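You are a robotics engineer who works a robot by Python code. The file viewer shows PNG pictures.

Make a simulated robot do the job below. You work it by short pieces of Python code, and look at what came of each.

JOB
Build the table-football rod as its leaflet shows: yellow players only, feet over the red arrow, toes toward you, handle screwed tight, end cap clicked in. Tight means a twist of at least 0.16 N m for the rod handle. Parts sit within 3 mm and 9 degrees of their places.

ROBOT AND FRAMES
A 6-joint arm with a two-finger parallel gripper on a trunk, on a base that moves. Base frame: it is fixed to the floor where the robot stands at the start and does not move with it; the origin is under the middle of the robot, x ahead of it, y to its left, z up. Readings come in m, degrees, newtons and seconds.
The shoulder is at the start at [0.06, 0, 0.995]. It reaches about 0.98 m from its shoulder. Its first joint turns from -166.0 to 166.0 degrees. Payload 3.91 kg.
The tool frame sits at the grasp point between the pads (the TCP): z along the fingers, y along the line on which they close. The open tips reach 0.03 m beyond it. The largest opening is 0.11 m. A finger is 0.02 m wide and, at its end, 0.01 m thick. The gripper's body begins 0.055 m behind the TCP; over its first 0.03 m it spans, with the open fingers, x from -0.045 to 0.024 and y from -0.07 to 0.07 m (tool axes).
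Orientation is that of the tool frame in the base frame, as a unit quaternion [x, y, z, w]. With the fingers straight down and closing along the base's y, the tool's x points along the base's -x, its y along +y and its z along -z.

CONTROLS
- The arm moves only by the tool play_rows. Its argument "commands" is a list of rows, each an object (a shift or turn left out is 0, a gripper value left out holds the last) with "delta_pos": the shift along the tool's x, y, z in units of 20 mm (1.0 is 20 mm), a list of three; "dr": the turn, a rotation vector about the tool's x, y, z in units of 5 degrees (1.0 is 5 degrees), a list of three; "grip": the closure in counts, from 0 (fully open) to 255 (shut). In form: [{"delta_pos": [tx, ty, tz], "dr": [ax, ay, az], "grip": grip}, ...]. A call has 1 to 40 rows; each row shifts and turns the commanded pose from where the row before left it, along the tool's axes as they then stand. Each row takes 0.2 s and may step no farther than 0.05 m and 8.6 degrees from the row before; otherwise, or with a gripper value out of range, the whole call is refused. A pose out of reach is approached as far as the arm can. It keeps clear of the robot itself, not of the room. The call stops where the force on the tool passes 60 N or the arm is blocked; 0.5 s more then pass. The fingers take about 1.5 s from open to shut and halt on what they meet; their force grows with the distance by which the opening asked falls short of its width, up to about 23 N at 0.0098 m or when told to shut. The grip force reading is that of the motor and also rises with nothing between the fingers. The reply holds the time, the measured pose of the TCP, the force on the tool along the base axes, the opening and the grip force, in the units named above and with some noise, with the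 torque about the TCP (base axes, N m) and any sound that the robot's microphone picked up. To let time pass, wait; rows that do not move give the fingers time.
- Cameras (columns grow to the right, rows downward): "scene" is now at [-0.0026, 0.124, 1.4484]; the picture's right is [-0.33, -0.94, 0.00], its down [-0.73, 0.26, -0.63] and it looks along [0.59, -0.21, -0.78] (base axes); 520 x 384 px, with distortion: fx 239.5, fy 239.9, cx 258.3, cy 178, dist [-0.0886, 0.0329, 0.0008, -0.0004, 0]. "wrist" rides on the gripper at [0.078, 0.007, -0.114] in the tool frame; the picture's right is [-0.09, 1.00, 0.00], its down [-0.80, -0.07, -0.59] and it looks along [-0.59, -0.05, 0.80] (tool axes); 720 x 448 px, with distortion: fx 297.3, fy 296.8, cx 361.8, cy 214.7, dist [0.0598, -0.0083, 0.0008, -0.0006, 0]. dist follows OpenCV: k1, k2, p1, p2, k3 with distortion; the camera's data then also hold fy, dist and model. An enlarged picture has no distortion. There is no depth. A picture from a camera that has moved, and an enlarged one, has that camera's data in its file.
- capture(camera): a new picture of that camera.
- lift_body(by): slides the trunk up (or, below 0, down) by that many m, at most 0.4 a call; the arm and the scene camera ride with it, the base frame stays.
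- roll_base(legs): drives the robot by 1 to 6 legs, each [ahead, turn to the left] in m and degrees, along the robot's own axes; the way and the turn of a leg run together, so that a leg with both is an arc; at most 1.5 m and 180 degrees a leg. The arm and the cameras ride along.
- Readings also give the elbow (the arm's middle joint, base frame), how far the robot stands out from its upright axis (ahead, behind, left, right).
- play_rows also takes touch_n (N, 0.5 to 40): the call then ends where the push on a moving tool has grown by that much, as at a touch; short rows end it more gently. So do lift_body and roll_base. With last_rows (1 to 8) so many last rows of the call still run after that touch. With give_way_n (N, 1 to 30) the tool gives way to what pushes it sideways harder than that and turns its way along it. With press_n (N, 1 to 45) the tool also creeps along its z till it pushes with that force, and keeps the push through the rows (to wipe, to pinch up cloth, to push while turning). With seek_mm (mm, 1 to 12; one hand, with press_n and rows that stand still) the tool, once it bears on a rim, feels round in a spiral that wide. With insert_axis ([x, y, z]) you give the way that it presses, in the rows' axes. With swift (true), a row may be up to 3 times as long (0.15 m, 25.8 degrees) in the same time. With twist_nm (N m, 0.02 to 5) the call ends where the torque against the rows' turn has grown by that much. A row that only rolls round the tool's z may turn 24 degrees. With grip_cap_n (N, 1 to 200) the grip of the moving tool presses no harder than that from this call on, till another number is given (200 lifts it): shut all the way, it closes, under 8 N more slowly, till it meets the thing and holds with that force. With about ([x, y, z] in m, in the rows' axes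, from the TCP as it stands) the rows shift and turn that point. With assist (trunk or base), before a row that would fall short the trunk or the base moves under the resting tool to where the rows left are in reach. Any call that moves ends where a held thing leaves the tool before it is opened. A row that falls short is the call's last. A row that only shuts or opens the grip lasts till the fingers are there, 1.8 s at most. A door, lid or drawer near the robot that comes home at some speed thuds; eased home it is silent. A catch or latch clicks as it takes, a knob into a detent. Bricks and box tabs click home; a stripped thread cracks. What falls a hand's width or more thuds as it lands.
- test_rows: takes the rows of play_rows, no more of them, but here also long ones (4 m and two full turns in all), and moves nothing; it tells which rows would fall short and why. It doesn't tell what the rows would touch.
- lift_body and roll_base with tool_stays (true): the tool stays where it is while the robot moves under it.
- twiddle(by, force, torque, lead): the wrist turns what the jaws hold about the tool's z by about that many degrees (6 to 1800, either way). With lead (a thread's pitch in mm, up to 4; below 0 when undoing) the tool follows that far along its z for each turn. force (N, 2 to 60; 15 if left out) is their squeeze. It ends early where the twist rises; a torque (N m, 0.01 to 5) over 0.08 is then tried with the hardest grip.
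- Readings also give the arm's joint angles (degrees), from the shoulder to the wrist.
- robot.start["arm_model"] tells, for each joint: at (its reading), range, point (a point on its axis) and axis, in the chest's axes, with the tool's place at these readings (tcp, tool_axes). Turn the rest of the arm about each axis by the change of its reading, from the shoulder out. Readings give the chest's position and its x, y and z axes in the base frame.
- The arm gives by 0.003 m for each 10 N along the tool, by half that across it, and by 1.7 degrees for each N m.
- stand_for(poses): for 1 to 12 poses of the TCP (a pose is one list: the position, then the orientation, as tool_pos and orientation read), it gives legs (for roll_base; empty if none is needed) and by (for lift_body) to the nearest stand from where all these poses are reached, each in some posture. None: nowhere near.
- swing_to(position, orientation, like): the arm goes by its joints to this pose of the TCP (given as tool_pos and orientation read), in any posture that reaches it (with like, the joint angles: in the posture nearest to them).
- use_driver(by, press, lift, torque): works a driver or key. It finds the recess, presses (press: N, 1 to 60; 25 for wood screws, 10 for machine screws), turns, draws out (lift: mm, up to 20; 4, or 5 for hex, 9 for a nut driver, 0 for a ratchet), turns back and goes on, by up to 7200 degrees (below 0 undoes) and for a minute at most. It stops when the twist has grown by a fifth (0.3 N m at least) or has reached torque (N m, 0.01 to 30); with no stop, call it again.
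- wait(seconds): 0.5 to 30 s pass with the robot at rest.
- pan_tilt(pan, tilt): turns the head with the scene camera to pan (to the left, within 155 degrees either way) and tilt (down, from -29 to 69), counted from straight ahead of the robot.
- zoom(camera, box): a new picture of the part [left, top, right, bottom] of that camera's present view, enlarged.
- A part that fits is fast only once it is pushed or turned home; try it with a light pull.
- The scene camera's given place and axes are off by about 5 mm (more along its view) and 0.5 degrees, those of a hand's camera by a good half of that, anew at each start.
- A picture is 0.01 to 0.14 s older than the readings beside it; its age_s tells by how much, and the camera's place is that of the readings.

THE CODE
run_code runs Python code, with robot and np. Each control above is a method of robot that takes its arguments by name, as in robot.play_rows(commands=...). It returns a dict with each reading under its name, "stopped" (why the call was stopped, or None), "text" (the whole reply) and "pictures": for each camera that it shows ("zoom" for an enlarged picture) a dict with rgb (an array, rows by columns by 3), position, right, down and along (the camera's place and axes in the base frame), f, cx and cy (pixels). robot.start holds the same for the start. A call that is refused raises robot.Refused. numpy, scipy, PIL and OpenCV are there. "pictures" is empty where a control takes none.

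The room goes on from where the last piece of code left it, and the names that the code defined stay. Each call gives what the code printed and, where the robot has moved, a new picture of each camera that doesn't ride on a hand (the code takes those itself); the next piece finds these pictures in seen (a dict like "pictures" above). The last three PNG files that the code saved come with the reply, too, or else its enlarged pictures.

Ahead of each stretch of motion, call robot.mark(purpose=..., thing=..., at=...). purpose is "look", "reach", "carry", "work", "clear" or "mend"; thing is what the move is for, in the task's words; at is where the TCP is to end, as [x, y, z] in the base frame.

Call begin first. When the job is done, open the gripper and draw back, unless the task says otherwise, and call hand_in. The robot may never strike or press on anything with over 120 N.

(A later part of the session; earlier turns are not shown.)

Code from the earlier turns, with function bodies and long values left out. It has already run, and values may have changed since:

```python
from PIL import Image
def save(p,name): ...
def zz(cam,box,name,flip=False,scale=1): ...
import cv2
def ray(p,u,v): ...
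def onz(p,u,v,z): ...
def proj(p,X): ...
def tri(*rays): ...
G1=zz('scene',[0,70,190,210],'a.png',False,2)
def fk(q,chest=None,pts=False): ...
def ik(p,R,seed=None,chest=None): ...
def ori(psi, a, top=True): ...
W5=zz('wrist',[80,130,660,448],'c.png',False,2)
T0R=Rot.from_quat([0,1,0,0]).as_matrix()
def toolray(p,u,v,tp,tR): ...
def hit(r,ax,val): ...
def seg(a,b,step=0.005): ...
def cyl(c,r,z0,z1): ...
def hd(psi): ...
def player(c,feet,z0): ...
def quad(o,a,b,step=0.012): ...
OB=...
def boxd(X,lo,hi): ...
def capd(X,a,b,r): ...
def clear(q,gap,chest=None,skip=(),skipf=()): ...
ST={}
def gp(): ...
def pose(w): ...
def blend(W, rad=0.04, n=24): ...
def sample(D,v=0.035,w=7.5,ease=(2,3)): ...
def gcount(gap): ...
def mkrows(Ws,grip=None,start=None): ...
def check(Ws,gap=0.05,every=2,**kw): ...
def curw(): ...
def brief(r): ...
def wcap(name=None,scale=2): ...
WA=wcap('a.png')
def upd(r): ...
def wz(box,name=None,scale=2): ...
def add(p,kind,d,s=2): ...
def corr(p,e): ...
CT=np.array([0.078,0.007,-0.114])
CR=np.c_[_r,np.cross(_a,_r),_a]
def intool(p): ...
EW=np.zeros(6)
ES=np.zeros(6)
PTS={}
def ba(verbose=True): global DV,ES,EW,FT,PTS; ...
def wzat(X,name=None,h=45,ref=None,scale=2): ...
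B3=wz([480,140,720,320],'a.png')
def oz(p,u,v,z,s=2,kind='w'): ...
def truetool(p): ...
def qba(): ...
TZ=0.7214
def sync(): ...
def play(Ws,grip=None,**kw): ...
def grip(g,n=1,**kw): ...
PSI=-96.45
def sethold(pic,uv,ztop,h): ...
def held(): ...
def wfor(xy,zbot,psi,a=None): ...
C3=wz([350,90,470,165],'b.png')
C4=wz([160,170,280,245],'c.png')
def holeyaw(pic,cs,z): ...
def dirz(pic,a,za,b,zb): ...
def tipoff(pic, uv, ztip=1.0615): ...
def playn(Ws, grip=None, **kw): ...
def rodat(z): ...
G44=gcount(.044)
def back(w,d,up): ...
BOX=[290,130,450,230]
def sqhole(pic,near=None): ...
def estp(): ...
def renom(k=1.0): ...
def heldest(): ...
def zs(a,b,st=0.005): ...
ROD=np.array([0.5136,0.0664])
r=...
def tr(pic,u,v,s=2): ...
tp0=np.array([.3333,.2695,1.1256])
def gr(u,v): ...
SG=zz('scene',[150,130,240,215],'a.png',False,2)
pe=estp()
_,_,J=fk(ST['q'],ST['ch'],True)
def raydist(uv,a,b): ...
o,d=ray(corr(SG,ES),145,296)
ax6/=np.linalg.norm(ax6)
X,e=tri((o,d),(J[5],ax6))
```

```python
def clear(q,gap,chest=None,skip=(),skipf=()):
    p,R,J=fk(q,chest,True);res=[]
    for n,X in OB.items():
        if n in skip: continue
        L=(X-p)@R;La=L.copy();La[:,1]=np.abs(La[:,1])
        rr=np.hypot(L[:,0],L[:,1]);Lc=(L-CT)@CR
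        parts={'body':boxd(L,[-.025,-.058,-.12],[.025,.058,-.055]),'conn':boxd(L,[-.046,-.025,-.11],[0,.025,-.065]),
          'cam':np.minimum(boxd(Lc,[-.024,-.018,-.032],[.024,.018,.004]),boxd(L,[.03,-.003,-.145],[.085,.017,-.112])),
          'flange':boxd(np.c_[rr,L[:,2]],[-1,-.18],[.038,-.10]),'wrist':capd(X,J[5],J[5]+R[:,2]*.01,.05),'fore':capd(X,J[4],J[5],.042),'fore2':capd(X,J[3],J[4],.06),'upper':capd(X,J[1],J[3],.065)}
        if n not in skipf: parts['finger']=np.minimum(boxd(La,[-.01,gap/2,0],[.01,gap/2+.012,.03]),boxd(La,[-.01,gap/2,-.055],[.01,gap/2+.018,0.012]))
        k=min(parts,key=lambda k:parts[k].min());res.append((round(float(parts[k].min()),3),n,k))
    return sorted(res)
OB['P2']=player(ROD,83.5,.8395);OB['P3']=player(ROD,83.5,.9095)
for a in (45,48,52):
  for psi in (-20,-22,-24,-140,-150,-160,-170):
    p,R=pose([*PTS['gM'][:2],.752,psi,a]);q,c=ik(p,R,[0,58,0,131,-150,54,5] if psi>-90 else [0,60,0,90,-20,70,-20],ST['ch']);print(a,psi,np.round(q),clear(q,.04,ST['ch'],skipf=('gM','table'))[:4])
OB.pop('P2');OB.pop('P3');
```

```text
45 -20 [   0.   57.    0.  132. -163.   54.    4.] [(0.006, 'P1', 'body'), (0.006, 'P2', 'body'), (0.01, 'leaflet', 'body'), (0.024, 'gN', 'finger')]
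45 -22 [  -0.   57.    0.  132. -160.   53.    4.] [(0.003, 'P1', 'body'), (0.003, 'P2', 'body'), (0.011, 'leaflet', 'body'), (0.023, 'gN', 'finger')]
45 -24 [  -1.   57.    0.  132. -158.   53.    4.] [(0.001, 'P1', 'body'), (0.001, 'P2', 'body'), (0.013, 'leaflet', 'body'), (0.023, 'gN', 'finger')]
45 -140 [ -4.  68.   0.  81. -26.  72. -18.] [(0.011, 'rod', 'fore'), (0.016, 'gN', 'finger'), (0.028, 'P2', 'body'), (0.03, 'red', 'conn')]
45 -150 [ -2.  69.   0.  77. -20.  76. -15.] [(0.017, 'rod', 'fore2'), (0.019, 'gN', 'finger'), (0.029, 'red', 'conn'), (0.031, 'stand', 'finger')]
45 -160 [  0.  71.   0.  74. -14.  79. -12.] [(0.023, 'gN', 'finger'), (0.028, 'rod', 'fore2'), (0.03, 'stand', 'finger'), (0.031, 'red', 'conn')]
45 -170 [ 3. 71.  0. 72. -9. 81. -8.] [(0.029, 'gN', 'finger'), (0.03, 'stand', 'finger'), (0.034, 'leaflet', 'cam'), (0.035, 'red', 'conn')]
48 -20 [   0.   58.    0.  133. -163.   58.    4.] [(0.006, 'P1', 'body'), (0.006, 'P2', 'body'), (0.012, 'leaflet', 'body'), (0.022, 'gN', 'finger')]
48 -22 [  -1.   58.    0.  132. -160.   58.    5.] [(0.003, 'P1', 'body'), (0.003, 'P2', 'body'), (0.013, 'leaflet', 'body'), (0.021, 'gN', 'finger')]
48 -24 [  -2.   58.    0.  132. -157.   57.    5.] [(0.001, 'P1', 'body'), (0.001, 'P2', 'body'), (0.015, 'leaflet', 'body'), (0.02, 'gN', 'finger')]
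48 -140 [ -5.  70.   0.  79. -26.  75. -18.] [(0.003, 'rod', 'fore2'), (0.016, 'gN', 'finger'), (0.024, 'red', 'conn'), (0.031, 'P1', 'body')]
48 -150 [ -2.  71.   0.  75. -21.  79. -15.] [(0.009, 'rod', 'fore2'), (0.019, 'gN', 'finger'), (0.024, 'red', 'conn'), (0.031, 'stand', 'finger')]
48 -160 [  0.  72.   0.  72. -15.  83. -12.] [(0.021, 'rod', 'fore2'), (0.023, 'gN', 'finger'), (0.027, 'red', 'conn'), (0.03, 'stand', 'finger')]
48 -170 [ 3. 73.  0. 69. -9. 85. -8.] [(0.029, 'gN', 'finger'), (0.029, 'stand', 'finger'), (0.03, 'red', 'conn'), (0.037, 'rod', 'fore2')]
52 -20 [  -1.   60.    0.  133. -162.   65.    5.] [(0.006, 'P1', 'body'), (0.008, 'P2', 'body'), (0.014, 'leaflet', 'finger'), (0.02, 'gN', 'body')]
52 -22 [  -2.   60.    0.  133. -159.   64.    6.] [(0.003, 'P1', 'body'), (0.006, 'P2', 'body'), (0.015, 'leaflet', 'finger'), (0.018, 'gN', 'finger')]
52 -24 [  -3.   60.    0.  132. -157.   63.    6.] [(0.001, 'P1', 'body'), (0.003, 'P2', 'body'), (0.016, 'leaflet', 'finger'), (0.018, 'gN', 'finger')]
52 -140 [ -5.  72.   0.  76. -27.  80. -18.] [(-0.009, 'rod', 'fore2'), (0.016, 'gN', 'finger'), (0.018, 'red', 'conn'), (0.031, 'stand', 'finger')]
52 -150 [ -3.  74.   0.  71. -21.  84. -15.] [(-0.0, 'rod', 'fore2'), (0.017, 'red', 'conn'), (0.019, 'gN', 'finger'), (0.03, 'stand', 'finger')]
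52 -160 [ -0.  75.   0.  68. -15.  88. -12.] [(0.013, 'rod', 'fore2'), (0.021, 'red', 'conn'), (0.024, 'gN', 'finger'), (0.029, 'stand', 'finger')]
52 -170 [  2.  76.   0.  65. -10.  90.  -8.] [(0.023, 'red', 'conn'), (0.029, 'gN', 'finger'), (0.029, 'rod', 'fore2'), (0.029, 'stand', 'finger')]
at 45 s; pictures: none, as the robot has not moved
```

```python
OB['p2']=player([.4024,-.133],74.6,TZ);OB['p3']=player([.7542,.1035],136.4,TZ);OB['p4']=player([.7564,-.0351],-41,TZ);OB['red']=player(PTS['red'],-107,TZ);OB['handle']=cyl(PTS['hnd'],.018,TZ,.80);OB['cap']=cyl(PTS['cap'],.018,TZ,.74)
def probe(n,xy,z,psi,a,gap=.044,seed=None):
    p,R=pose([xy[0],xy[1],z,psi,a]);q,c=ik(p,R,seed or [-10,60,0,110,-70,55,-10],ST['ch']);print(n,psi,a,np.round(q),round(c,6),clear(q,gap,ST['ch'],skipf=(n,'table'))[:4])
OB['P2']=player(ROD,83.5,.8395)
for psi in (-22,-26,-30,-35): probe('gN',PTS['gN'],.748,psi,48)
g=OB.pop('gN')
for a in (44,48): probe('p2',[.4024,-.133],.742,-105.4,a)
OB['gN']=g
probe('gF',PTS['gF'],.748,-96,48)
g=OB.pop('gF');probe('p3',PTS['p3'],.742,-43.6,48);OB['gF']=g
OB['P3']=player(ROD,83.5,.9095)
for a in (32,38,45):
    for psi in (-145,-155,-165): probe('gM',PTS['gM'],.750,psi,a,seed=[0,60,0,90,-20,70,-20])
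for psi in (-41,-221): probe('p4',PTS['p4'],.742,psi,0,seed=[0,60,0,90,0,40,-psi-180])
OB.pop('P2');OB.pop('P3');
```

```text
gN -22 48 [  -5.   61.    0.  140. -158.   67.   10.] 0.0 [(0.014, 'leaflet', 'finger'), (0.017, 'stand', 'finger'), (0.022, 'p2', 'finger'), (0.026, 'P1', 'finger')]
gN -26 48 [  -7.   60.    0.  139. -153.   65.   12.] 0.0 [(0.015, 'leaflet', 'finger'), (0.016, 'stand', 'finger'), (0.021, 'p2', 'finger'), (0.025, 'P1', 'finger')]
gN -30 48 [  -9.   60.    0.  138. -148.   63.   13.] 0.0 [(0.016, 'leaflet', 'finger'), (0.016, 'stand', 'finger'), (0.021, 'p2', 'finger'), (0.024, 'P1', 'finger')]
gN -35 48 [ -11.   60.    0.  137. -142.   60.   14.] 0.0 [(0.016, 'stand', 'finger'), (0.019, 'leaflet', 'finger'), (0.021, 'p2', 'finger'), (0.022, 'P1', 'finger')]
p2 -105.4 44 [ -2.  58.   0. 124. -74.  43.   3.] 0.0 [(0.007, 'leaflet', 'finger'), (0.019, 'P2', 'wrist'), (0.027, 'rod', 'wrist'), (0.033, 'p2', 'body')]
p2 -105.4 48 [ -4.  60.   0. 123. -72.  47.   3.] 0.0 [(0.006, 'leaflet', 'body'), (0.01, 'P2', 'wrist'), (0.019, 'rod', 'wrist'), (0.029, 'p2', 'body')]
gF -96 48 [-24.  74.   0.  70. -42.  72. -33.] 0.0 [(0.022, 'red', 'finger'), (0.022, 'stand', 'finger'), (0.032, 'b2', 'conn'), (0.033, 'p3', 'finger')]
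p3 -43.6 48 [-21.  71.   0.  78. -84.  42. -44.] 0.0 [(0.029, 'p3', 'body'), (0.03, 'b2', 'conn'), (0.044, 'table', 'conn'), (0.049, 'rod', 'fore2')]
gM -145 32 [ -1.  62.   0.  89. -20.  58. -18.] 0.0 [(0.016, 'gN', 'finger'), (0.023, 'leaflet', 'cam'), (0.024, 'P2', 'body'), (0.029, 'rod', 'fore')]
gM -155 32 [  1.  63.   0.  87. -15.  60. -14.] 0.0 [(0.021, 'gN', 'finger'), (0.024, 'leaflet', 'cam'), (0.03, 'stand', 'finger'), (0.032, 'P2', 'body')]
gM -165 32 [  3.  64.   0.  85. -10.  62. -10.] 0.0 [(0.026, 'leaflet', 'cam'), (0.027, 'gN', 'finger'), (0.028, 'stand', 'finger'), (0.04, 'P2', 'body')]
gM -145 38 [ -2.  65.   0.  85. -22.  65. -18.] 0.0 [(0.016, 'gN', 'finger'), (0.024, 'rod', 'fore'), (0.027, 'P2', 'body'), (0.031, 'leaflet', 'cam')]
gM -155 38 [ -0.  66.   0.  82. -16.  68. -14.] 0.0 [(0.021, 'gN', 'finger'), (0.029, 'leaflet', 'cam'), (0.029, 'stand', 'finger'), (0.037, 'P2', 'body')]
gM -165 38 [  2.  67.   0.  80. -11.  70. -10.] 0.0 [(0.026, 'gN', 'finger'), (0.028, 'leaflet', 'cam'), (0.028, 'stand', 'finger'), (0.043, 'red', 'conn')]
gM -145 45 [ -3.  69.   0.  79. -23.  74. -17.] 0.0 [(0.012, 'rod', 'fore2'), (0.016, 'gN', 'finger'), (0.027, 'red', 'conn'), (0.03, 'stand', 'finger')]
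gM -155 45 [ -1.  70.   0.  76. -17.  77. -14.] 0.0 [(0.02, 'gN', 'finger'), (0.021, 'rod', 'fore2'), (0.027, 'red', 'conn'), (0.028, 'stand', 'finger')]
gM -165 45 [  1.  71.   0.  73. -12.  80. -10.] 0.0 [(0.026, 'gN', 'finger'), (0.027, 'stand', 'finger'), (0.032, 'red', 'conn'), (0.033, 'rod', 'fore2')]
p4 -41 0 [   3.   72.    0.   59.   -0.   49. -142.] 0.0 [(0.049, 'wall', 'cam'), (0.058, 'rod', 'fore2'), (0.066, 'p4', 'body'), (0.068, 'p3', 'finger')]
p4 -221 0 [ 3. 72.  0. 59.  0. 49. 38.] 0.0 [(0.058, 'rod', 'fore2'), (0.066, 'p4', 'body'), (0.068, 'p3', 'finger'), (0.076, 'leaflet', 'fore')]
at 45 s; pictures: none, as the robot has not moved
```

```python
def pathmin(Ws,gap,heldname=None,show=True,**kw):
    q=ST['q'];best={};qs=[]
    D=[Ws[0]]
    for a,b in zip(Ws,Ws[1:]): D+=[(np.array(a)+b)/2,b]
    for i,w in enumerate(D):
        p,R=pose(w);q,c=ik(p,R,q,ST['ch']);qs.append(q)
        if c>1e-6: print('IKFAIL',i)
        cl=clear(q,gap,ST['ch'],**kw)
        if heldname is not None:
            t=p+R@ST['top'];f=hd(w[3]+180);s=hd(w[3]+90)
            lo,hi={'player':([-.042,-.016,-.032],[.068,.016,0]),'playerH':([-.068,-.016,-.032],[.042,.016,0]),'ring':([-.017,-.017,-ST['h']],[.017,.017,0])}[heldname]
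            for n,X in OB.items():
                if n!='table': cl.append((round(float(boxd((X-t)@np.c_[f,s,[0,0,1]],lo,hi).min()),3),n,'HELD'))
        for d,n,k in cl:
            if (n,k) not in best or d<best[(n,k)][0]: best[(n,k)]=(d,i/2)
    qs=np.array(qs);out=sorted((v[0],k[0],k[1],v[1]) for k,v in best.items())
    if show: print(len(Ws),'rows; q min',np.round(qs.min(0)),'max',np.round(qs.max(0)),'max dq/row',np.round(2*np.abs(np.diff(qs,axis=0)).max(0)));print(out[:8])
    return out
w=ST['w'];wg=np.array([*PTS['gN'][:2],.747,-32,48])
PATH=sample(blend([w,back(w,.04,.045),[.435,.095,.84,-88,48],[.425,.005,.83,-50,48],back(wg,.025,.045),wg],[.02,.04,.04,.02]),v=0.03,ease=(1,4))
pathmin(PATH,.042);print(robot.test_rows(commands=mkrows(PATH,start=ST['nom']))['text'])
```

```text
16 rows; q min [ -35.   44.    0.  100. -146.   48.  -23.] max [-10.  60.   0. 145. -42.  65.  15.] max dq/row [ 6.  3.  0.  8. 14.  5.  6.]
[(0.009, 'gN', 'finger', 13.0), (0.01, 'P1', 'finger', 0.0), (0.011, 'rod', 'finger', 2.5), (0.014, 'table', 'finger', 15.0), (0.016, 'stand', 'finger', 15.0), (0.018, 'leaflet', 'finger', 15.0), (0.022, 'p2', 'finger', 14.5), (0.034, 'gM', 'finger', 15.0)]
every row is in reach
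at 45 s; pictures: scene
```

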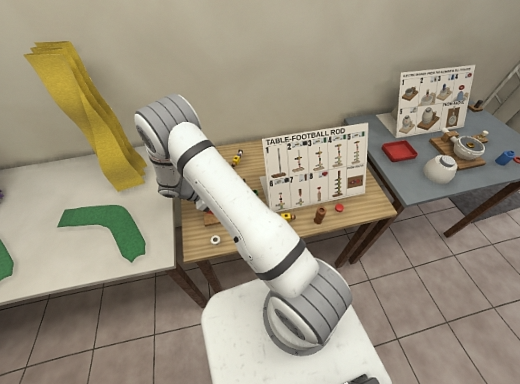

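```python
PATH=sample(blend([w,back(w,.05,.045),[.435,.10,.83,-90,48],[.435,.0,.815,-52,48],back(wg,.018,.04),wg],[.02,.04,.04,.02]),v=0.028,ease=(1,4))
o=pathmin(PATH,.044)
assert o[0][0]>0.007
renom(.5)
robot.mark(purpose='reach',thing='green spacer',at=pose(wg)[0].tolist())
r=playn(PATH)
F1=wz(BOX,'b.png');wcap('a.png',1)
```

```text
17 rows; q min [ -35.   47.    0.   99. -146.   48.  -23.] max [-10.  60.   0. 143. -41.  66.  14.] max dq/row [ 5.  3.  0.  7. 14.  5.  6.]
[(0.01, 'gN', 'finger', 14.0), (0.011, 'P1', 'finger', 0.0), (0.013, 'table', 'finger', 16.0), (0.014, 'rod', 'finger', 0.0), (0.015, 'stand', 'finger', 16.0), (0.017, 'leaflet', 'finger', 16.0), (0.021, 'p2', 'finger', 15.5), (0.035, 'gM', 'finger', 16.0)]
t 48.6 w [  0.4857  -0.039    0.7442 -31.7951  48.3898] ytilt 0.15 F [0.3, -0.5, 1.2] M [-0.04, 0.0, -0.02] gap 0.0436 0.1 stop None q [ -10.3   60.9    0.   137.5 -145.6   63.    13.6] ch 1.094
  > joints allow a turn about the tool's z of: [150.0, -180.0]
  mm vs nominal: tool_pos [-0.3 -0.2 -2.3] cam [ 0.6 -1.6 -2.9] fk [-0.1  0.5 -3.5] rot [-0.33 -0.25  0.21]
at 49 s; pictures: scene, b.png, a.png
```

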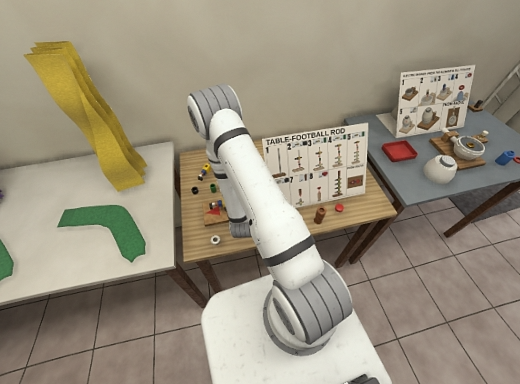

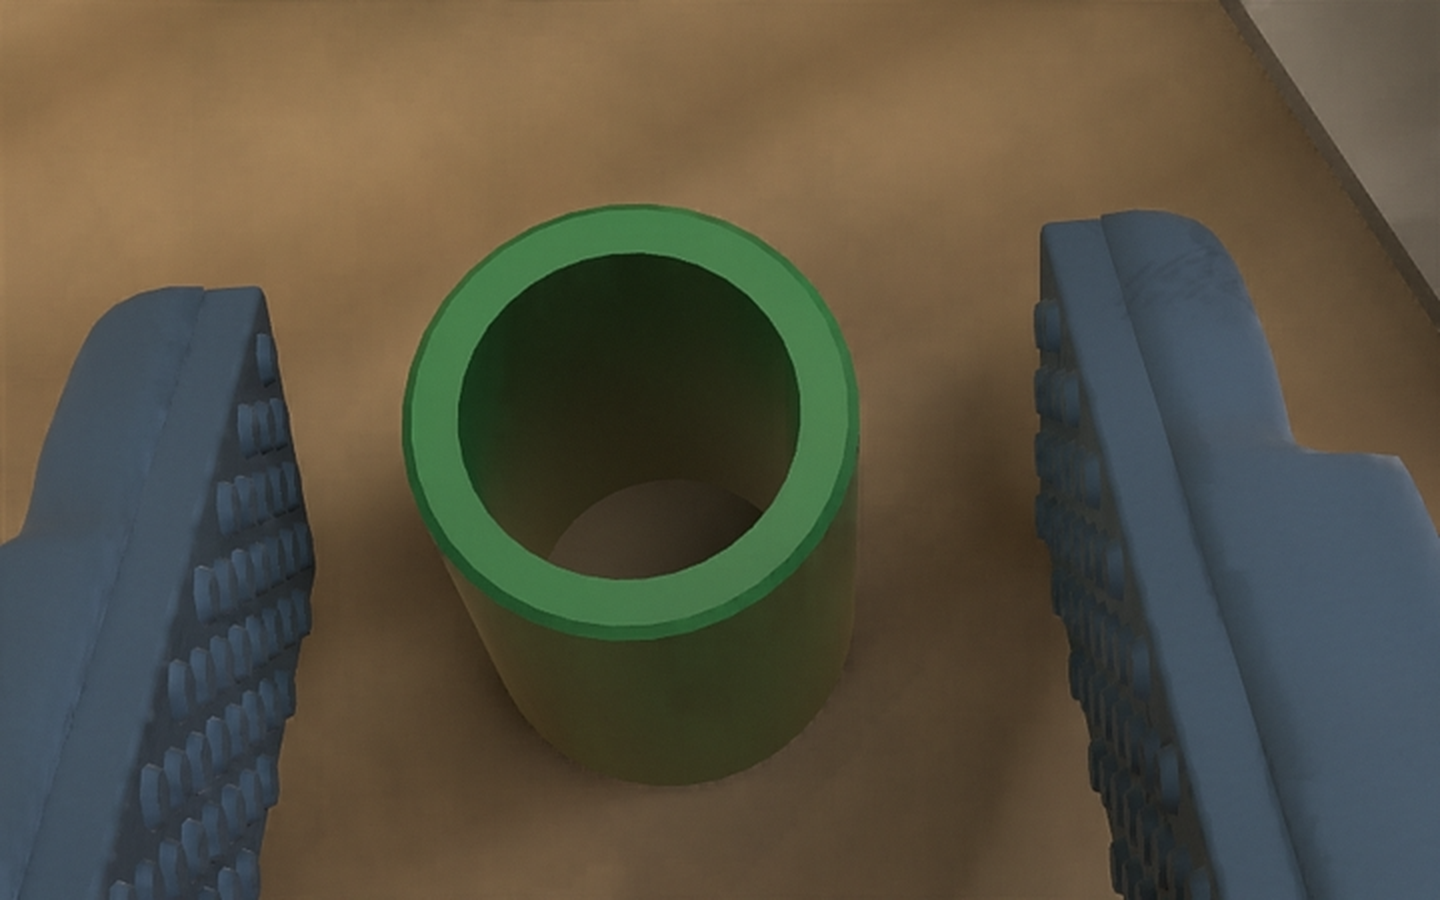

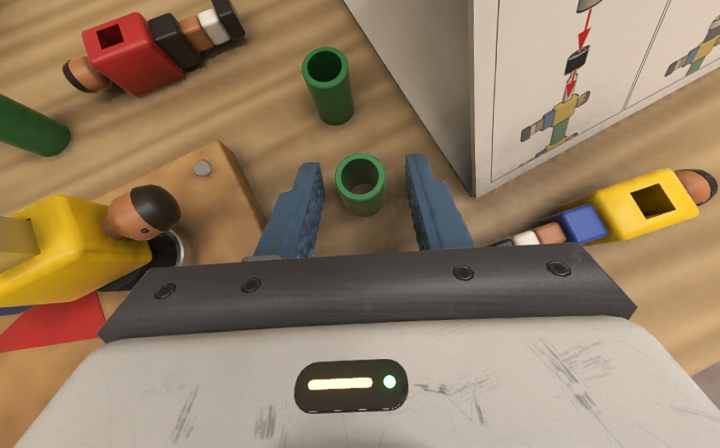

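```python
r=grip(255)
F2=wz(BOX,'b.png')
def ringhole(pic,kind='green'):
    im=cv2.GaussianBlur(pic['rgb'].astype(np.float32),(0,0),.8)
    if kind=='green':
        g=im[...,1]-im[...,0];m=(g>0.6*np.percentile(g[g>15],90))&(im[...,1]>0.7*np.percentile(im[...,1][(g>30)&(im[...,1]>im[...,2])],90))&(im[...,1]>im[...,2])
    cs,h=cv2.findContours(m.astype(np.uint8),cv2.RETR_CCOMP,cv2.CHAIN_APPROX_NONE)
    c=max([c for c,k in zip(cs,h[0]) if k[3]>=0],key=cv2.contourArea)[:,0].astype(float)
    return c*2+.5
def circ(pic,c,z):
    X=np.array([oz(pic,*uv,z) for uv in c[::max(1,len(c)//60)]])[:,:2]
    s=np.linalg.lstsq(np.c_[2*X,np.ones(len(X))],(X**2).sum(1),rcond=None)[0];rad=np.sqrt(s[2]+s[:2]@s[:2])
    print('circle',s[:2],'dia',round(2*rad,5),'rms',round(np.std(np.linalg.norm(X-s[:2],axis=1)),5))
    return proj(corr(pic,EW),[*s[:2],z])*2+.5
circ(F1,ringhole(F1),.759);uv=circ(F2,ringhole(F2),.759);print(uv)
sethold(F2,uv,.759,.038)
def overlay(pic,name,dia_in,dia_out):
    im=cv2.resize(pic['rgb'],None,fx=2,fy=2,interpolation=cv2.INTER_CUBIC).copy();c=corr(intool(pic),EW)
    a=ST['ax'];u=np.cross(a,[0,1,0]);u/=np.linalg.norm(u);v=np.cross(a,u)
    for h in (0,ST['h']):
        for d in (dia_in,dia_out):
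            for t in np.arange(0,6.28,.15):
                x=proj(c,ST['top']-a*h+d/2*(u*np.cos(t)+v*np.sin(t)))*2+.5;cv2.circle(im,(int(round(x[0])),int(round(x[1]))),2,(255,0,0) if h==0 else (255,255,0),-1)
    Image.fromarray(im).save(name)
overlay(F2,'b.png',.018,.024)
OB.pop('gN');w=ST['w']
def toprod(h,psi=PSI): return wfor(ROD,h,psi)
PATH=sample(blend([w,back(w,.008,.05),[.43,-.02,.90,-45,48],[.43,.03,1.09,-70,48],toprod(1.088)-[.035,.005,0,-10,0],toprod(1.088),toprod(1.066)],[.02,.04,.04,.02,.012]),v=0.035,ease=(2,5))
o=pathmin(PATH,.024,'ring')
```

```text
t 49.6 w [  0.4842  -0.0381   0.7448 -31.8784  48.4288] ytilt 0.1 F [0.3, 0.2, 0.9] M [0.01, -0.05, 0.0] gap 0.0227 22.7 stop None q [ -10.4   61.     0.   137.6 -145.6   63.2   13.7] ch 1.094
  > mean force: [0.18, -0.22, 0.46]
  > joints allow a turn about the tool's z of: [150.0, -180.0]
circle [ 0.4853 -0.0376] dia 0.01782 rms 3e-05
circle [ 0.4839 -0.0378] dia 0.01801 rms 3e-05
[645.4632 406.8373]
hold [ 0.0103 -0.      0.0102] [ 0.7481  0.0017 -0.6636] offset from gp [-0.0004  0.0003  0.0142]
18 rows; q min [ -30.    8.    0.  101. -145.   46.  -46.] max [-10.  58.   0. 149. -39.  86.  13.] max dq/row [ 3.  7.  0.  8. 14.  7. 11.]
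[(0.004, 'rod', 'HELD', 17.0), (0.014, 'rod', 'finger', 17.0), (0.023, 'table', 'finger', 0.0), (0.027, 'leaflet', 'finger', 0.0), (0.029, 'stand', 'finger', 0.0), (0.032, 'leaflet', 'HELD', 0.5), (0.032, 'stand', 'HELD', 0.0), (0.033, 'P1', 'finger', 0.0)]
at 50 s; pictures: scene, b.png
```

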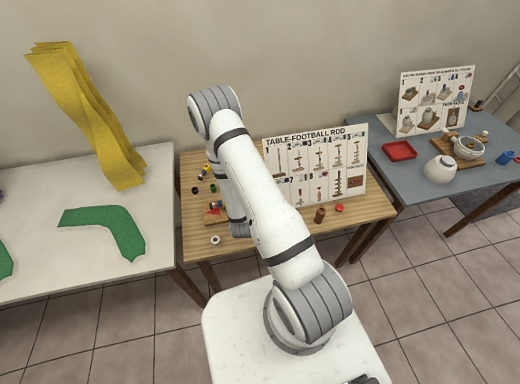

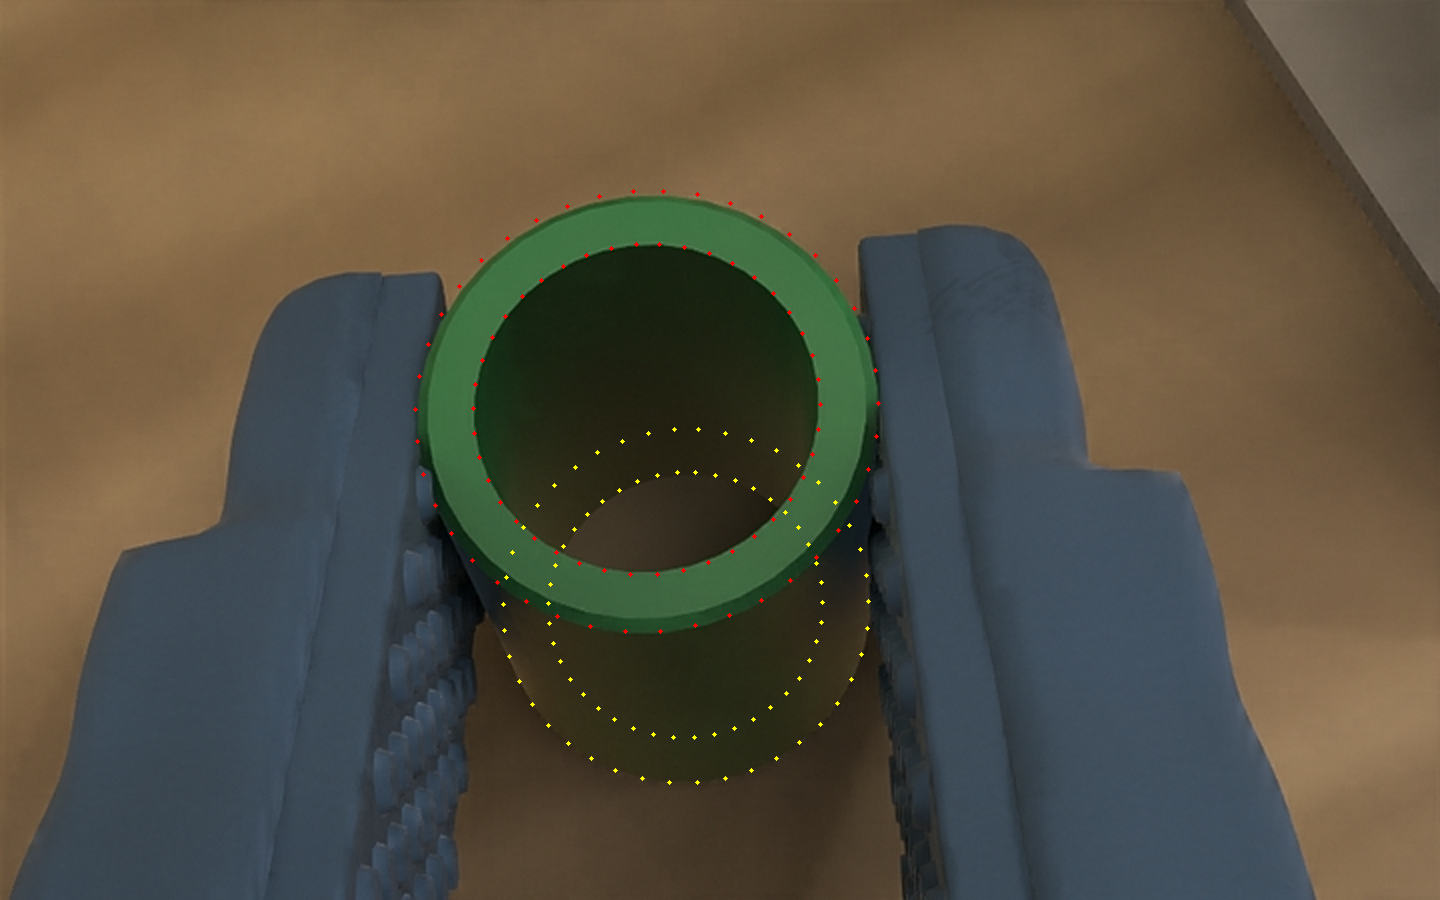

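```python
PATH=sample(blend([w,back(w,.004,.05),[.468,-.03,.90,-42,48],[.46,0.0,1.09,-62,48],toprod(1.088)-[.022,.025,0,-14,0],toprod(1.088),toprod(1.066)],[.02,.04,.04,.02,.012]),v=0.035,ease=(2,5))
o=pathmin(PATH[:-2],.024,'ring');t=robot.test_rows(commands=mkrows(PATH,start=ST['nom']))['text'];print(t)
if o[0][0]>0.012 and 'every row' in t:
    renom(.4)
    robot.mark(purpose='carry',thing='green spacer',at=pose(toprod(.8015))[0].tolist())
    r=playn(PATH);heldest();F3=wz(BOX);overlay(F3,'b.png',.018,.024)
```

```text
17 rows; q min [ -27.    7.    0.  101. -145.   44.  -51.] max [-10.  58.   0. 146. -39.  86.  13.] max dq/row [ 2.  6.  0.  7. 12.  8. 10.]
[(0.02, 'rod', 'HELD', 16.0), (0.023, 'table', 'finger', 0.0), (0.024, 'rod', 'body', 7.5), (0.026, 'leaflet', 'finger', 1.0), (0.029, 'stand', 'finger', 0.0), (0.03, 'rod', 'finger', 16.0), (0.032, 'gM', 'HELD', 0.0), (0.032, 'leaflet', 'HELD', 0.0)]
every row is in reach
t 53.9 w [  0.5125   0.0651   1.0903 -96.2281  48.2153] ytilt 0.16 F [-0.6, -0.1, -1.3] M [-0.01, -0.04, 0.0] gap 0.0227 22.9 stop None q [-26.4  26.3   0.  101.7 -39.1  84.8 -42. ] ch 1.094
  > joints allow a turn about the tool's z of: [210.0, -130.0]
  mm vs nominal: tool_pos [-0.3  0.6 -0.7] cam [-1.  -0.9  0.6] fk [-1.4  1.8 -1.4] rot [0.23 0.14 0.22]
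held bottom [0.513  0.0661 1.0653] off rod mm [-0.6 -0.3] axis [ 0.0007 -0.0038  1.    ]
at 54 s; pictures: scene, b.png
```

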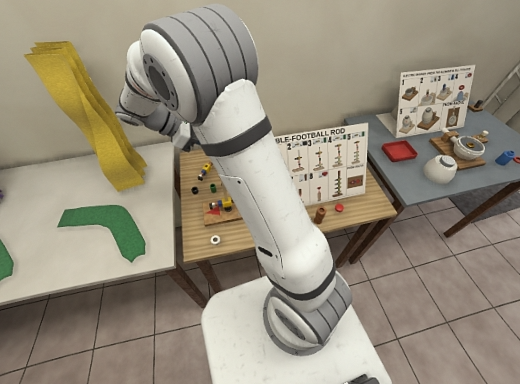

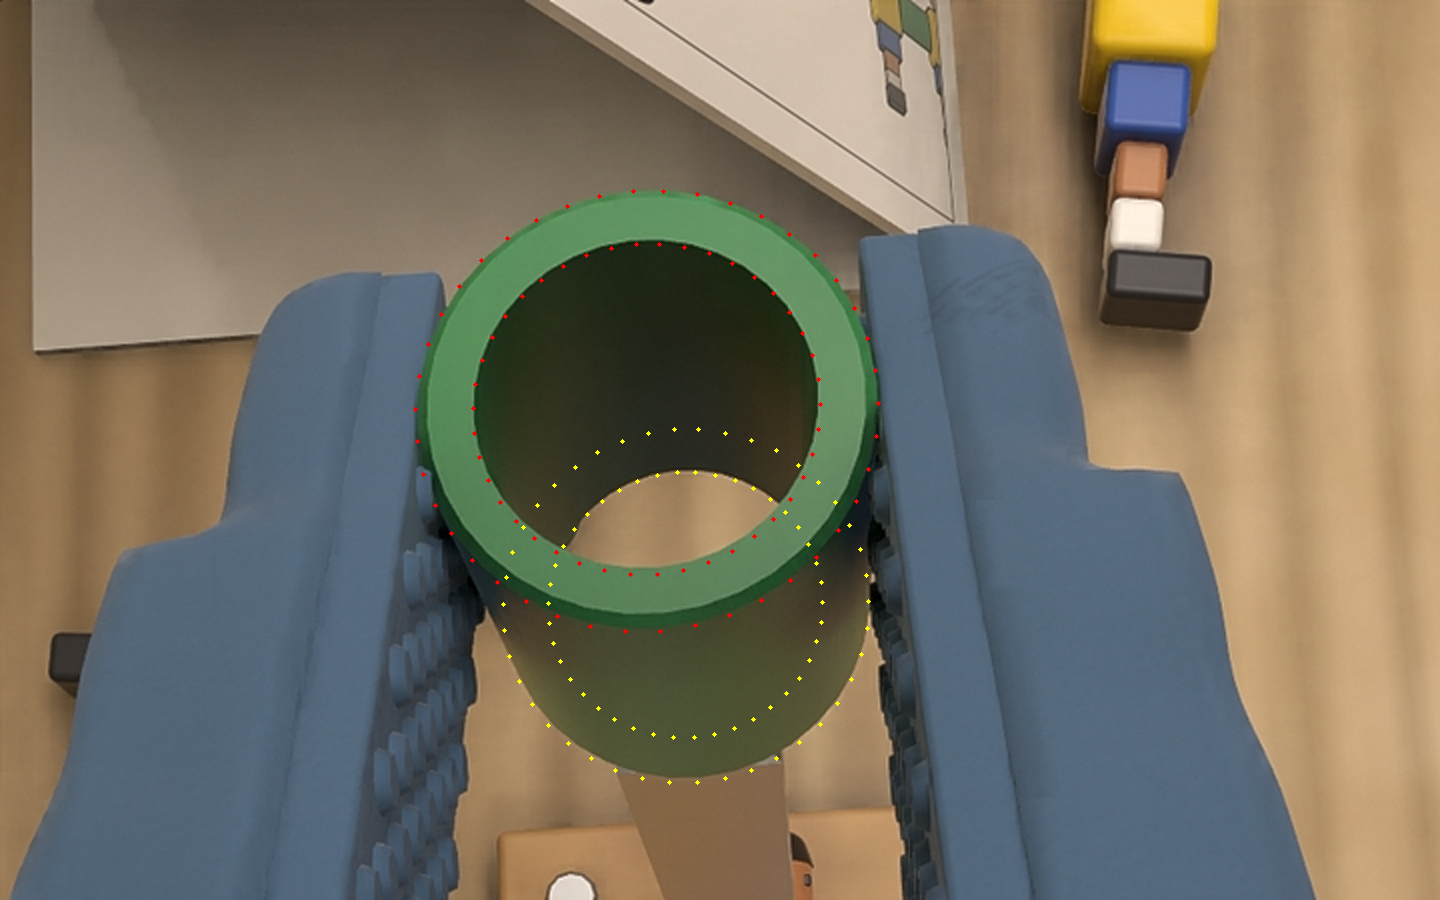

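```python
ST['top']=ST['top']+ST['R'].T@(hd(PSI)*0.0003)
def insert(zseat,thing,psi=PSI,g=None):
    renom(.7)
    r=playn([wfor(ROD,z,psi) for z in zs(1.066,1.032)],touch_n=9);b=heldest()
    if r['stopped'] is not None: return False
    F=np.array(r['contact_force'][:2]);xy=ROD+np.clip(F/6700*0.7,-.001,.001)*(np.linalg.norm(F)>2)
    r=playn(sample(blend([ST['w'],wfor(xy,1.022,psi),wfor((xy+ROD)/2,zseat+0.001,psi)],.003),v=0.018,ease=(1,5)));b=heldest()
    if r['stopped'] is not None or abs(b[2]-zseat)>0.005: return False
    robot.mark(purpose='clear',thing=thing,at=pose(back(ST['w'],.05,.045))[0].tolist())
    grip(G44 if g is None else g);return True
ok=insert(.8015,'green spacer',g=gcount(.04));print(ok)
wcap('a.png',1)
OB['G1']=cyl(ROD,.012,.8015,.8395)
for a in (44,45,46,48):
    probe('p2',[.4024,-.133],.744,-105.4,a,gap=.04);probe('rod',ROD,.86,PSI,a,gap=.03)
```

```text
t 55.8 w [  0.5141   0.0656   1.0554 -96.8677  48.3105] ytilt -0.32 F [0.1, 0.0, 0.5] M [0.01, -0.02, -0.02] gap 0.0227 22.8 stop None q [-26.3  29.1   0.  103.2 -39.5  81.5 -38.6] ch 1.094
  > joints allow a turn about the tool's z of: [210.0, -130.0]
  mm vs nominal: tool_pos [-0.1 -0.5  0. ] cam [ 0.6 -0.6 -0.4] fk [-0.4  0.9 -0.9] rot [ 0.08 -0.33 -0.42]
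held bottom [0.514  0.0654 1.0314] off rod mm [ 0.4 -1. ] axis [-0.0075 -0.0012  1.    ]
t 59.4 w [  0.5139   0.0655   0.8274 -96.8489  48.4607] ytilt -0.19 F [-3.2, 0.5, 0.8] M [-0.04, 0.1, -0.06] gap 0.0226 22.7 stop None q [-26.3  54.    0.  102.4 -44.5  63.7 -21.9] ch 1.094
  > joints allow a turn about the tool's z of: [190.0, -150.0]
  mm vs nominal: tool_pos [-0.2  0.6  0.1] cam [ 0.5 -0.8  1.1] fk [ 0.2  1.6 -0.5] rot [-0.05 -0.19 -0.4 ]
held bottom [0.5141 0.0659 0.8026] off rod mm [ 0.5 -0.5] axis [-0.005   0.0012  1.    ]
t 60.1 w [  0.5163   0.0662   0.8259 -96.7931  48.4813] ytilt -0.11 F [1.1, -0.4, -0.4] M [0.02, -0.01, 0.0] gap 0.0408 0.1 stop None q [-26.2  54.    0.  102.2 -44.5  63.7 -22. ] ch 1.094
  > mean force: [-1.49, 1.0, 0.66]
  > joints allow a turn about the tool's z of: [190.0, -150.0]
True
p2 -105.4 44 [ -2.  58.   0. 124. -74.  43.   2.] 0.0 [(0.008, 'leaflet', 'body'), (0.027, 'rod', 'wrist'), (0.035, 'p2', 'body'), (0.048, 'G1', 'wrist')]
rod -96.45 44 [-25.  48.   0. 106. -42.  61. -26.] 0.0 [(0.007, 'G1', 'finger'), (0.011, 'rod', 'cam'), (0.047, 'P1', 'finger'), (0.108, 'stand', 'finger')]
p2 -105.4 45 [ -3.  58.   0. 124. -73.  44.   2.] 0.0 [(0.007, 'leaflet', 'body'), (0.025, 'rod', 'wrist'), (0.034, 'p2', 'body'), (0.045, 'G1', 'wrist')]
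rod -96.45 45 [-25.  48.   0. 105. -43.  62. -25.] 0.0 [(0.007, 'G1', 'finger'), (0.013, 'rod', 'cam'), (0.047, 'P1', 'finger'), (0.108, 'stand', 'finger')]
p2 -105.4 46 [ -3.  58.   0. 123. -73.  45.   3.] 0.0 [(0.007, 'leaflet', 'body'), (0.023, 'rod', 'wrist'), (0.033, 'p2', 'body'), (0.042, 'G1', 'wrist')]
rod -96.45 46 [-26.  49.   0. 105. -43.  63. -25.] 0.0 [(0.007, 'G1', 'finger'), (0.016, 'rod', 'cam'), (0.047, 'P1', 'finger'), (0.108, 'stand', 'finger')]
p2 -105.4 48 [ -4.  59.   0. 123. -72.  47.   3.] 0.0 [(0.007, 'leaflet', 'body'), (0.019, 'rod', 'wrist'), (0.031, 'p2', 'body'), (0.035, 'G1', 'wrist')]
rod -96.45 48 [-26.  49.   0. 104. -44.  65. -24.] 0.0 [(0.007, 'G1', 'finger'), (0.021, 'rod', 'cam'), (0.047, 'P1', 'finger'), (0.108, 'stand', 'finger')]
at 60 s; pictures: scene, a.png
```

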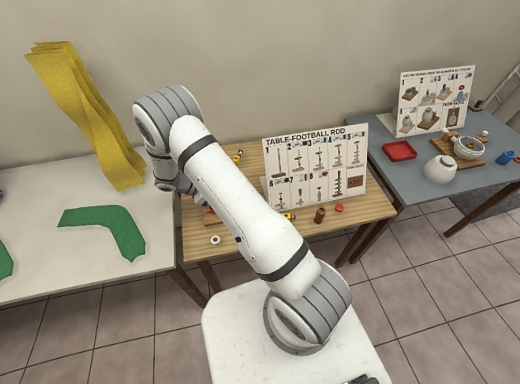

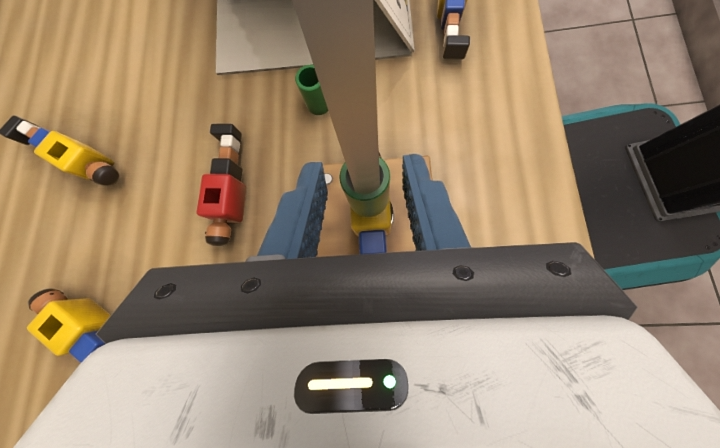

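```python
w=ST['w'];wg=np.array([.4022,-.133,.7455,-105.4,46]);wh=back(wg,.012,.035)+[-.002,0,0,0,0]
PATH=sample(blend([w,back(w,.05,.025),[.405,.115,.85,-96,47],[.39,-.08,.82,-102,46],wh],[.02,.06,.04]),v=0.03,ease=(1,3))
o=pathmin(PATH,.04);t=robot.test_rows(commands=mkrows(PATH,start=ST['nom']))['text'];print(t)
if o[0][0]>0.007 and 'every row' in t:
    renom(.4)
    robot.mark(purpose='reach',thing='yellow player',at=pose(wg)[0].tolist())
    r=playn(PATH);wcap('a.png',2);H1=wz([280,110,460,230],'b.png',1)
    print(holeyaw(H1,sqhole(H1,proj(corr(H1,EW),PTS['p2'])),.753),estp()-ST['p'])
```

```text
16 rows; q min [-35.  45.   0.  99. -68.  46. -24.] max [ -5.  53.   0. 130. -39.  67.  -2.] max dq/row [4. 2. 0. 5. 4. 3. 3.]
[(0.008, 'G1', 'finger', 0.0), (0.012, 'rod', 'finger', 0.0), (0.016, 'rod', 'wrist', 15.0), (0.017, 'p2', 'finger', 15.0), (0.021, 'P1', 'finger', 0.0), (0.028, 'leaflet', 'finger', 15.0), (0.033, 'rod', 'body', 10.0), (0.045, 'G1', 'body', 8.5)]
every row is in reach
t 63.8 w [   0.4042   -0.1232    0.7802 -105.2939   46.118 ] ytilt -0.13 F [-0.3, -0.9, -0.3] M [0.03, 0.0, -0.01] gap 0.0408 0.1 stop None q [ -5.1  52.9   0.  125.8 -68.6  46.6  -1.6] ch 1.094
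  > joints allow a turn about the tool's z of: [170.0, -170.0]
  mm vs nominal: tool_pos [ 0.1 -0.4  1.4] cam [ 0.7 -1.8 -0.3] fk [ 0.5  0.5 -0.1] rot [-0.15 -0.1   0.11]
(array([ 0.4017, -0.133 ,  0.753 ]), array([74.8, 74.3, 74.2, 74.6]), array([0.0125, 0.0125, 0.0124, 0.0124])) [-0.      0.0003  0.0005]
at 64 s; pictures: scene, a.png, b.png
```

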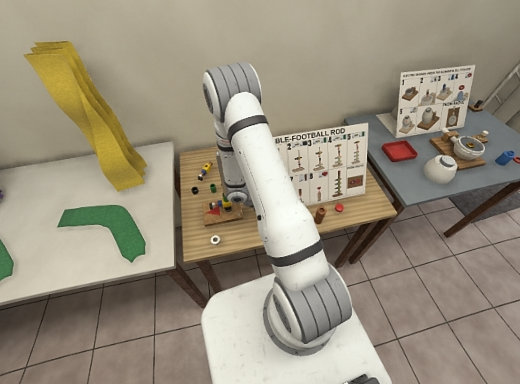

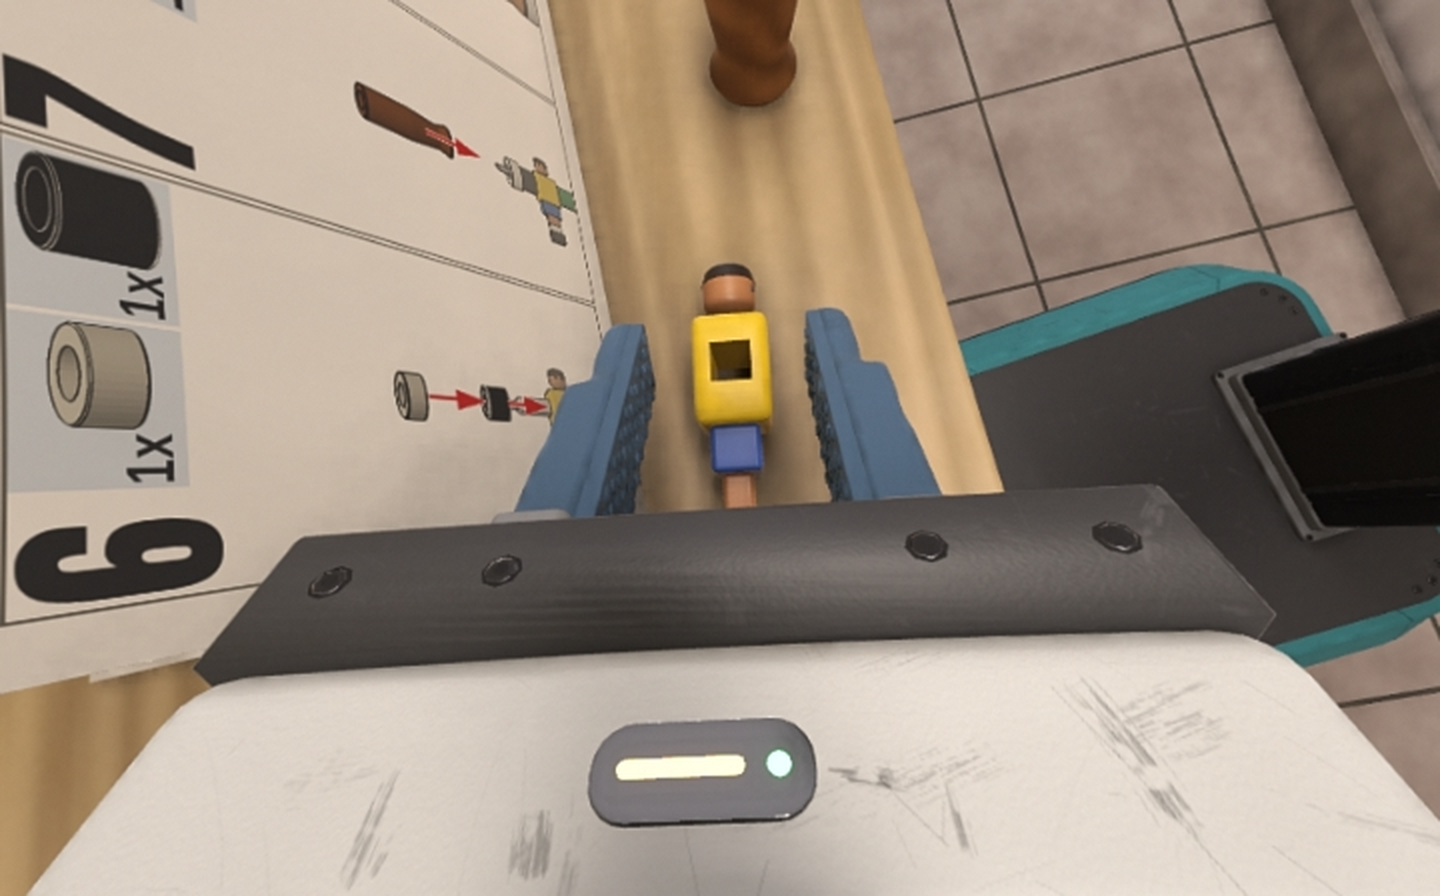

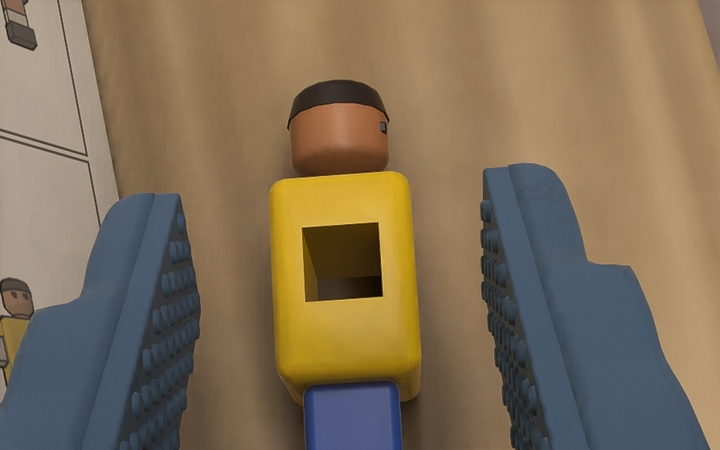

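```python
wg=ST['w'].copy();wg[:3]+=np.array([.4017,-.1322,.746])-gp();wg[3]=-105.6
r=playn(sample(blend([ST['w'],wg]),v=0.005,ease=(0,0)),grip=gcount(.037),touch_n=4)
if r['stopped'] is None:
    grip(255);H2=wz(BOX,'b.png',1);cs=sqhole(H2);print(holeyaw(H2,cs,.753));sethold(H2,cs.mean(0),.753,.032)
    OB.pop('p2');w=ST['w']
    PATH=sample(blend([w,back(w,.0,.05)-[.008,0,0,0,0],[.395,-.09,.92,-101,46],[.41,.0,1.10,-98,46],toprod(1.09)-[.04,.015,0,0,0],toprod(1.09),toprod(1.066)],[.02,.04,.04,.02,.012]),v=0.035,ease=(3,5))
    o=pathmin(PATH[:-2],.024,'player');t=robot.test_rows(commands=mkrows(PATH,start=ST['nom']))['text'];print(t)
wcap('a.png',1);
```

```text
t 65.8 w [   0.3998   -0.1312    0.7458 -105.8102   46.1339] ytilt -0.16 F [1.2, -0.6, 0.0] M [0.02, -0.03, -0.04] gap 0.0368 0.0 stop None q [ -4.   58.3   0.  123.8 -72.3  45.5   2.9] ch 1.094
  > joints allow a turn about the tool's z of: [170.0, -170.0]
  mm vs nominal: tool_pos [-1.   1.6  0.9] cam [-1.1 -0.8 -0.5] fk [-1.2  2.  -1. ] rot [-0.17 -0.11 -0.21]
t 66.6 w [   0.3998   -0.1312    0.7457 -105.8044   46.1321] ytilt -0.15 F [0.3, 0.1, -0.2] M [0.0, -0.03, -0.02] gap 0.0236 22.6 stop None q [ -4.   58.3   0.  123.8 -72.3  45.5   2.8] ch 1.094
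  > mean force: [0.07, -0.31, 0.06]
  > joints allow a turn about the tool's z of: [170.0, -170.0]
(array([ 0.3992, -0.133 ,  0.753 ]), array([74.3, 74.1, 73.9, 74.2]), array([0.0125, 0.0125, 0.0125, 0.0125]))
hold [0.0065 0.0001 0.0163] [ 0.7209 -0.0026 -0.693 ] offset from gp [-0.0006 -0.0018  0.0073]
17 rows; q min [-26.  12.   0. 101. -72.  46. -44.] max [ -4.  57.   0. 134. -38.  86.   2.] max dq/row [2. 5. 0. 6. 4. 5. 5.]
[(0.015, 'leaflet', 'body', 0.0), (0.019, 'leaflet', 'HELD', 0.0), (0.021, 'rod', 'HELD', 16.0), (0.021, 'table', 'finger', 0.0), (0.024, 'rod', 'wrist', 0.0), (0.031, 'rod', 'body', 8.0), (0.032, 'rod', 'finger', 16.0), (0.049, 'G1', 'wrist', 0.0)]
every row is in reach
at 67 s; pictures: scene, b.png, a.png
```

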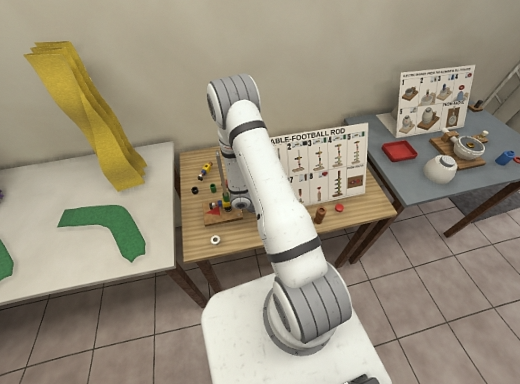

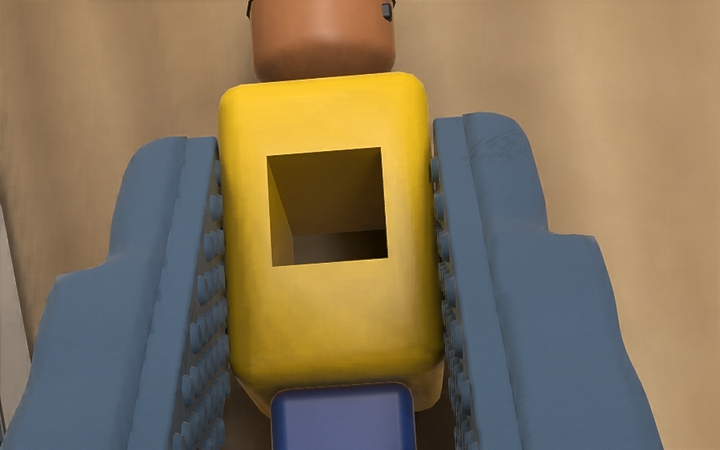

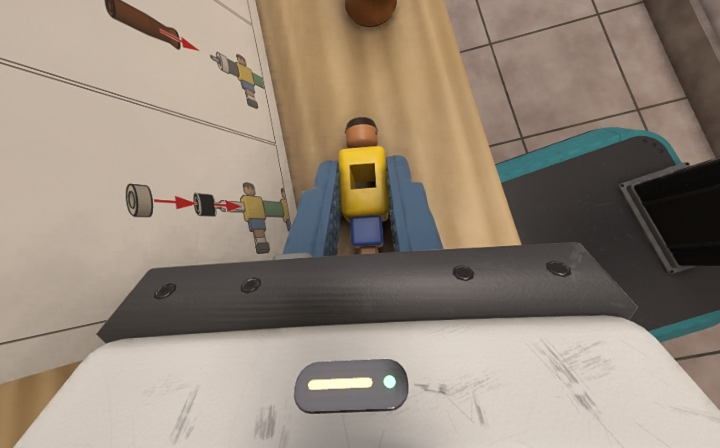

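```python
renom(.5)
robot.mark(purpose='carry',thing='yellow player',at=pose(toprod(.8395))[0].tolist())
r=playn(PATH);b=heldest();H3=wz(BOX,'b.png',1);c2=sqhole(H3,(cs.mean(0)-[0,50])/2);print(c2.mean(0)-cs.mean(0))
if r['stopped'] is None and np.linalg.norm(c2.mean(0)-cs.mean(0))<12 and np.linalg.norm(b[:2]-ROD)<.003:
    print(insert(.8395,'yellow player'))
wcap('a.png',1);
```

```text
t 70.8 w [  0.5138   0.0685   1.091  -96.6065  46.07  ] ytilt -0.15 F [-0.4, -0.6, -1.2] M [-0.02, -0.02, -0.01] gap 0.0236 23.0 stop None q [-26.1  25.7   0.  101.4 -37.8  83.8 -42.4] ch 1.094
  > joints allow a turn about the tool's z of: [210.0, -130.0]
  mm vs nominal: tool_pos [ 1.2  1.2 -0.9] cam [-0.2  0.3  0.3] fk [-0.2  2.4 -1.2] rot [ 0.04 -0.15 -0.16]
held bottom [0.5142 0.0668 1.0652] off rod mm [0.6 0.4] axis [-0.0001 -0.0011  1.    ]
[ -36.3628 -463.2099]
at 71 s; pictures: scene, b.png, a.png
```

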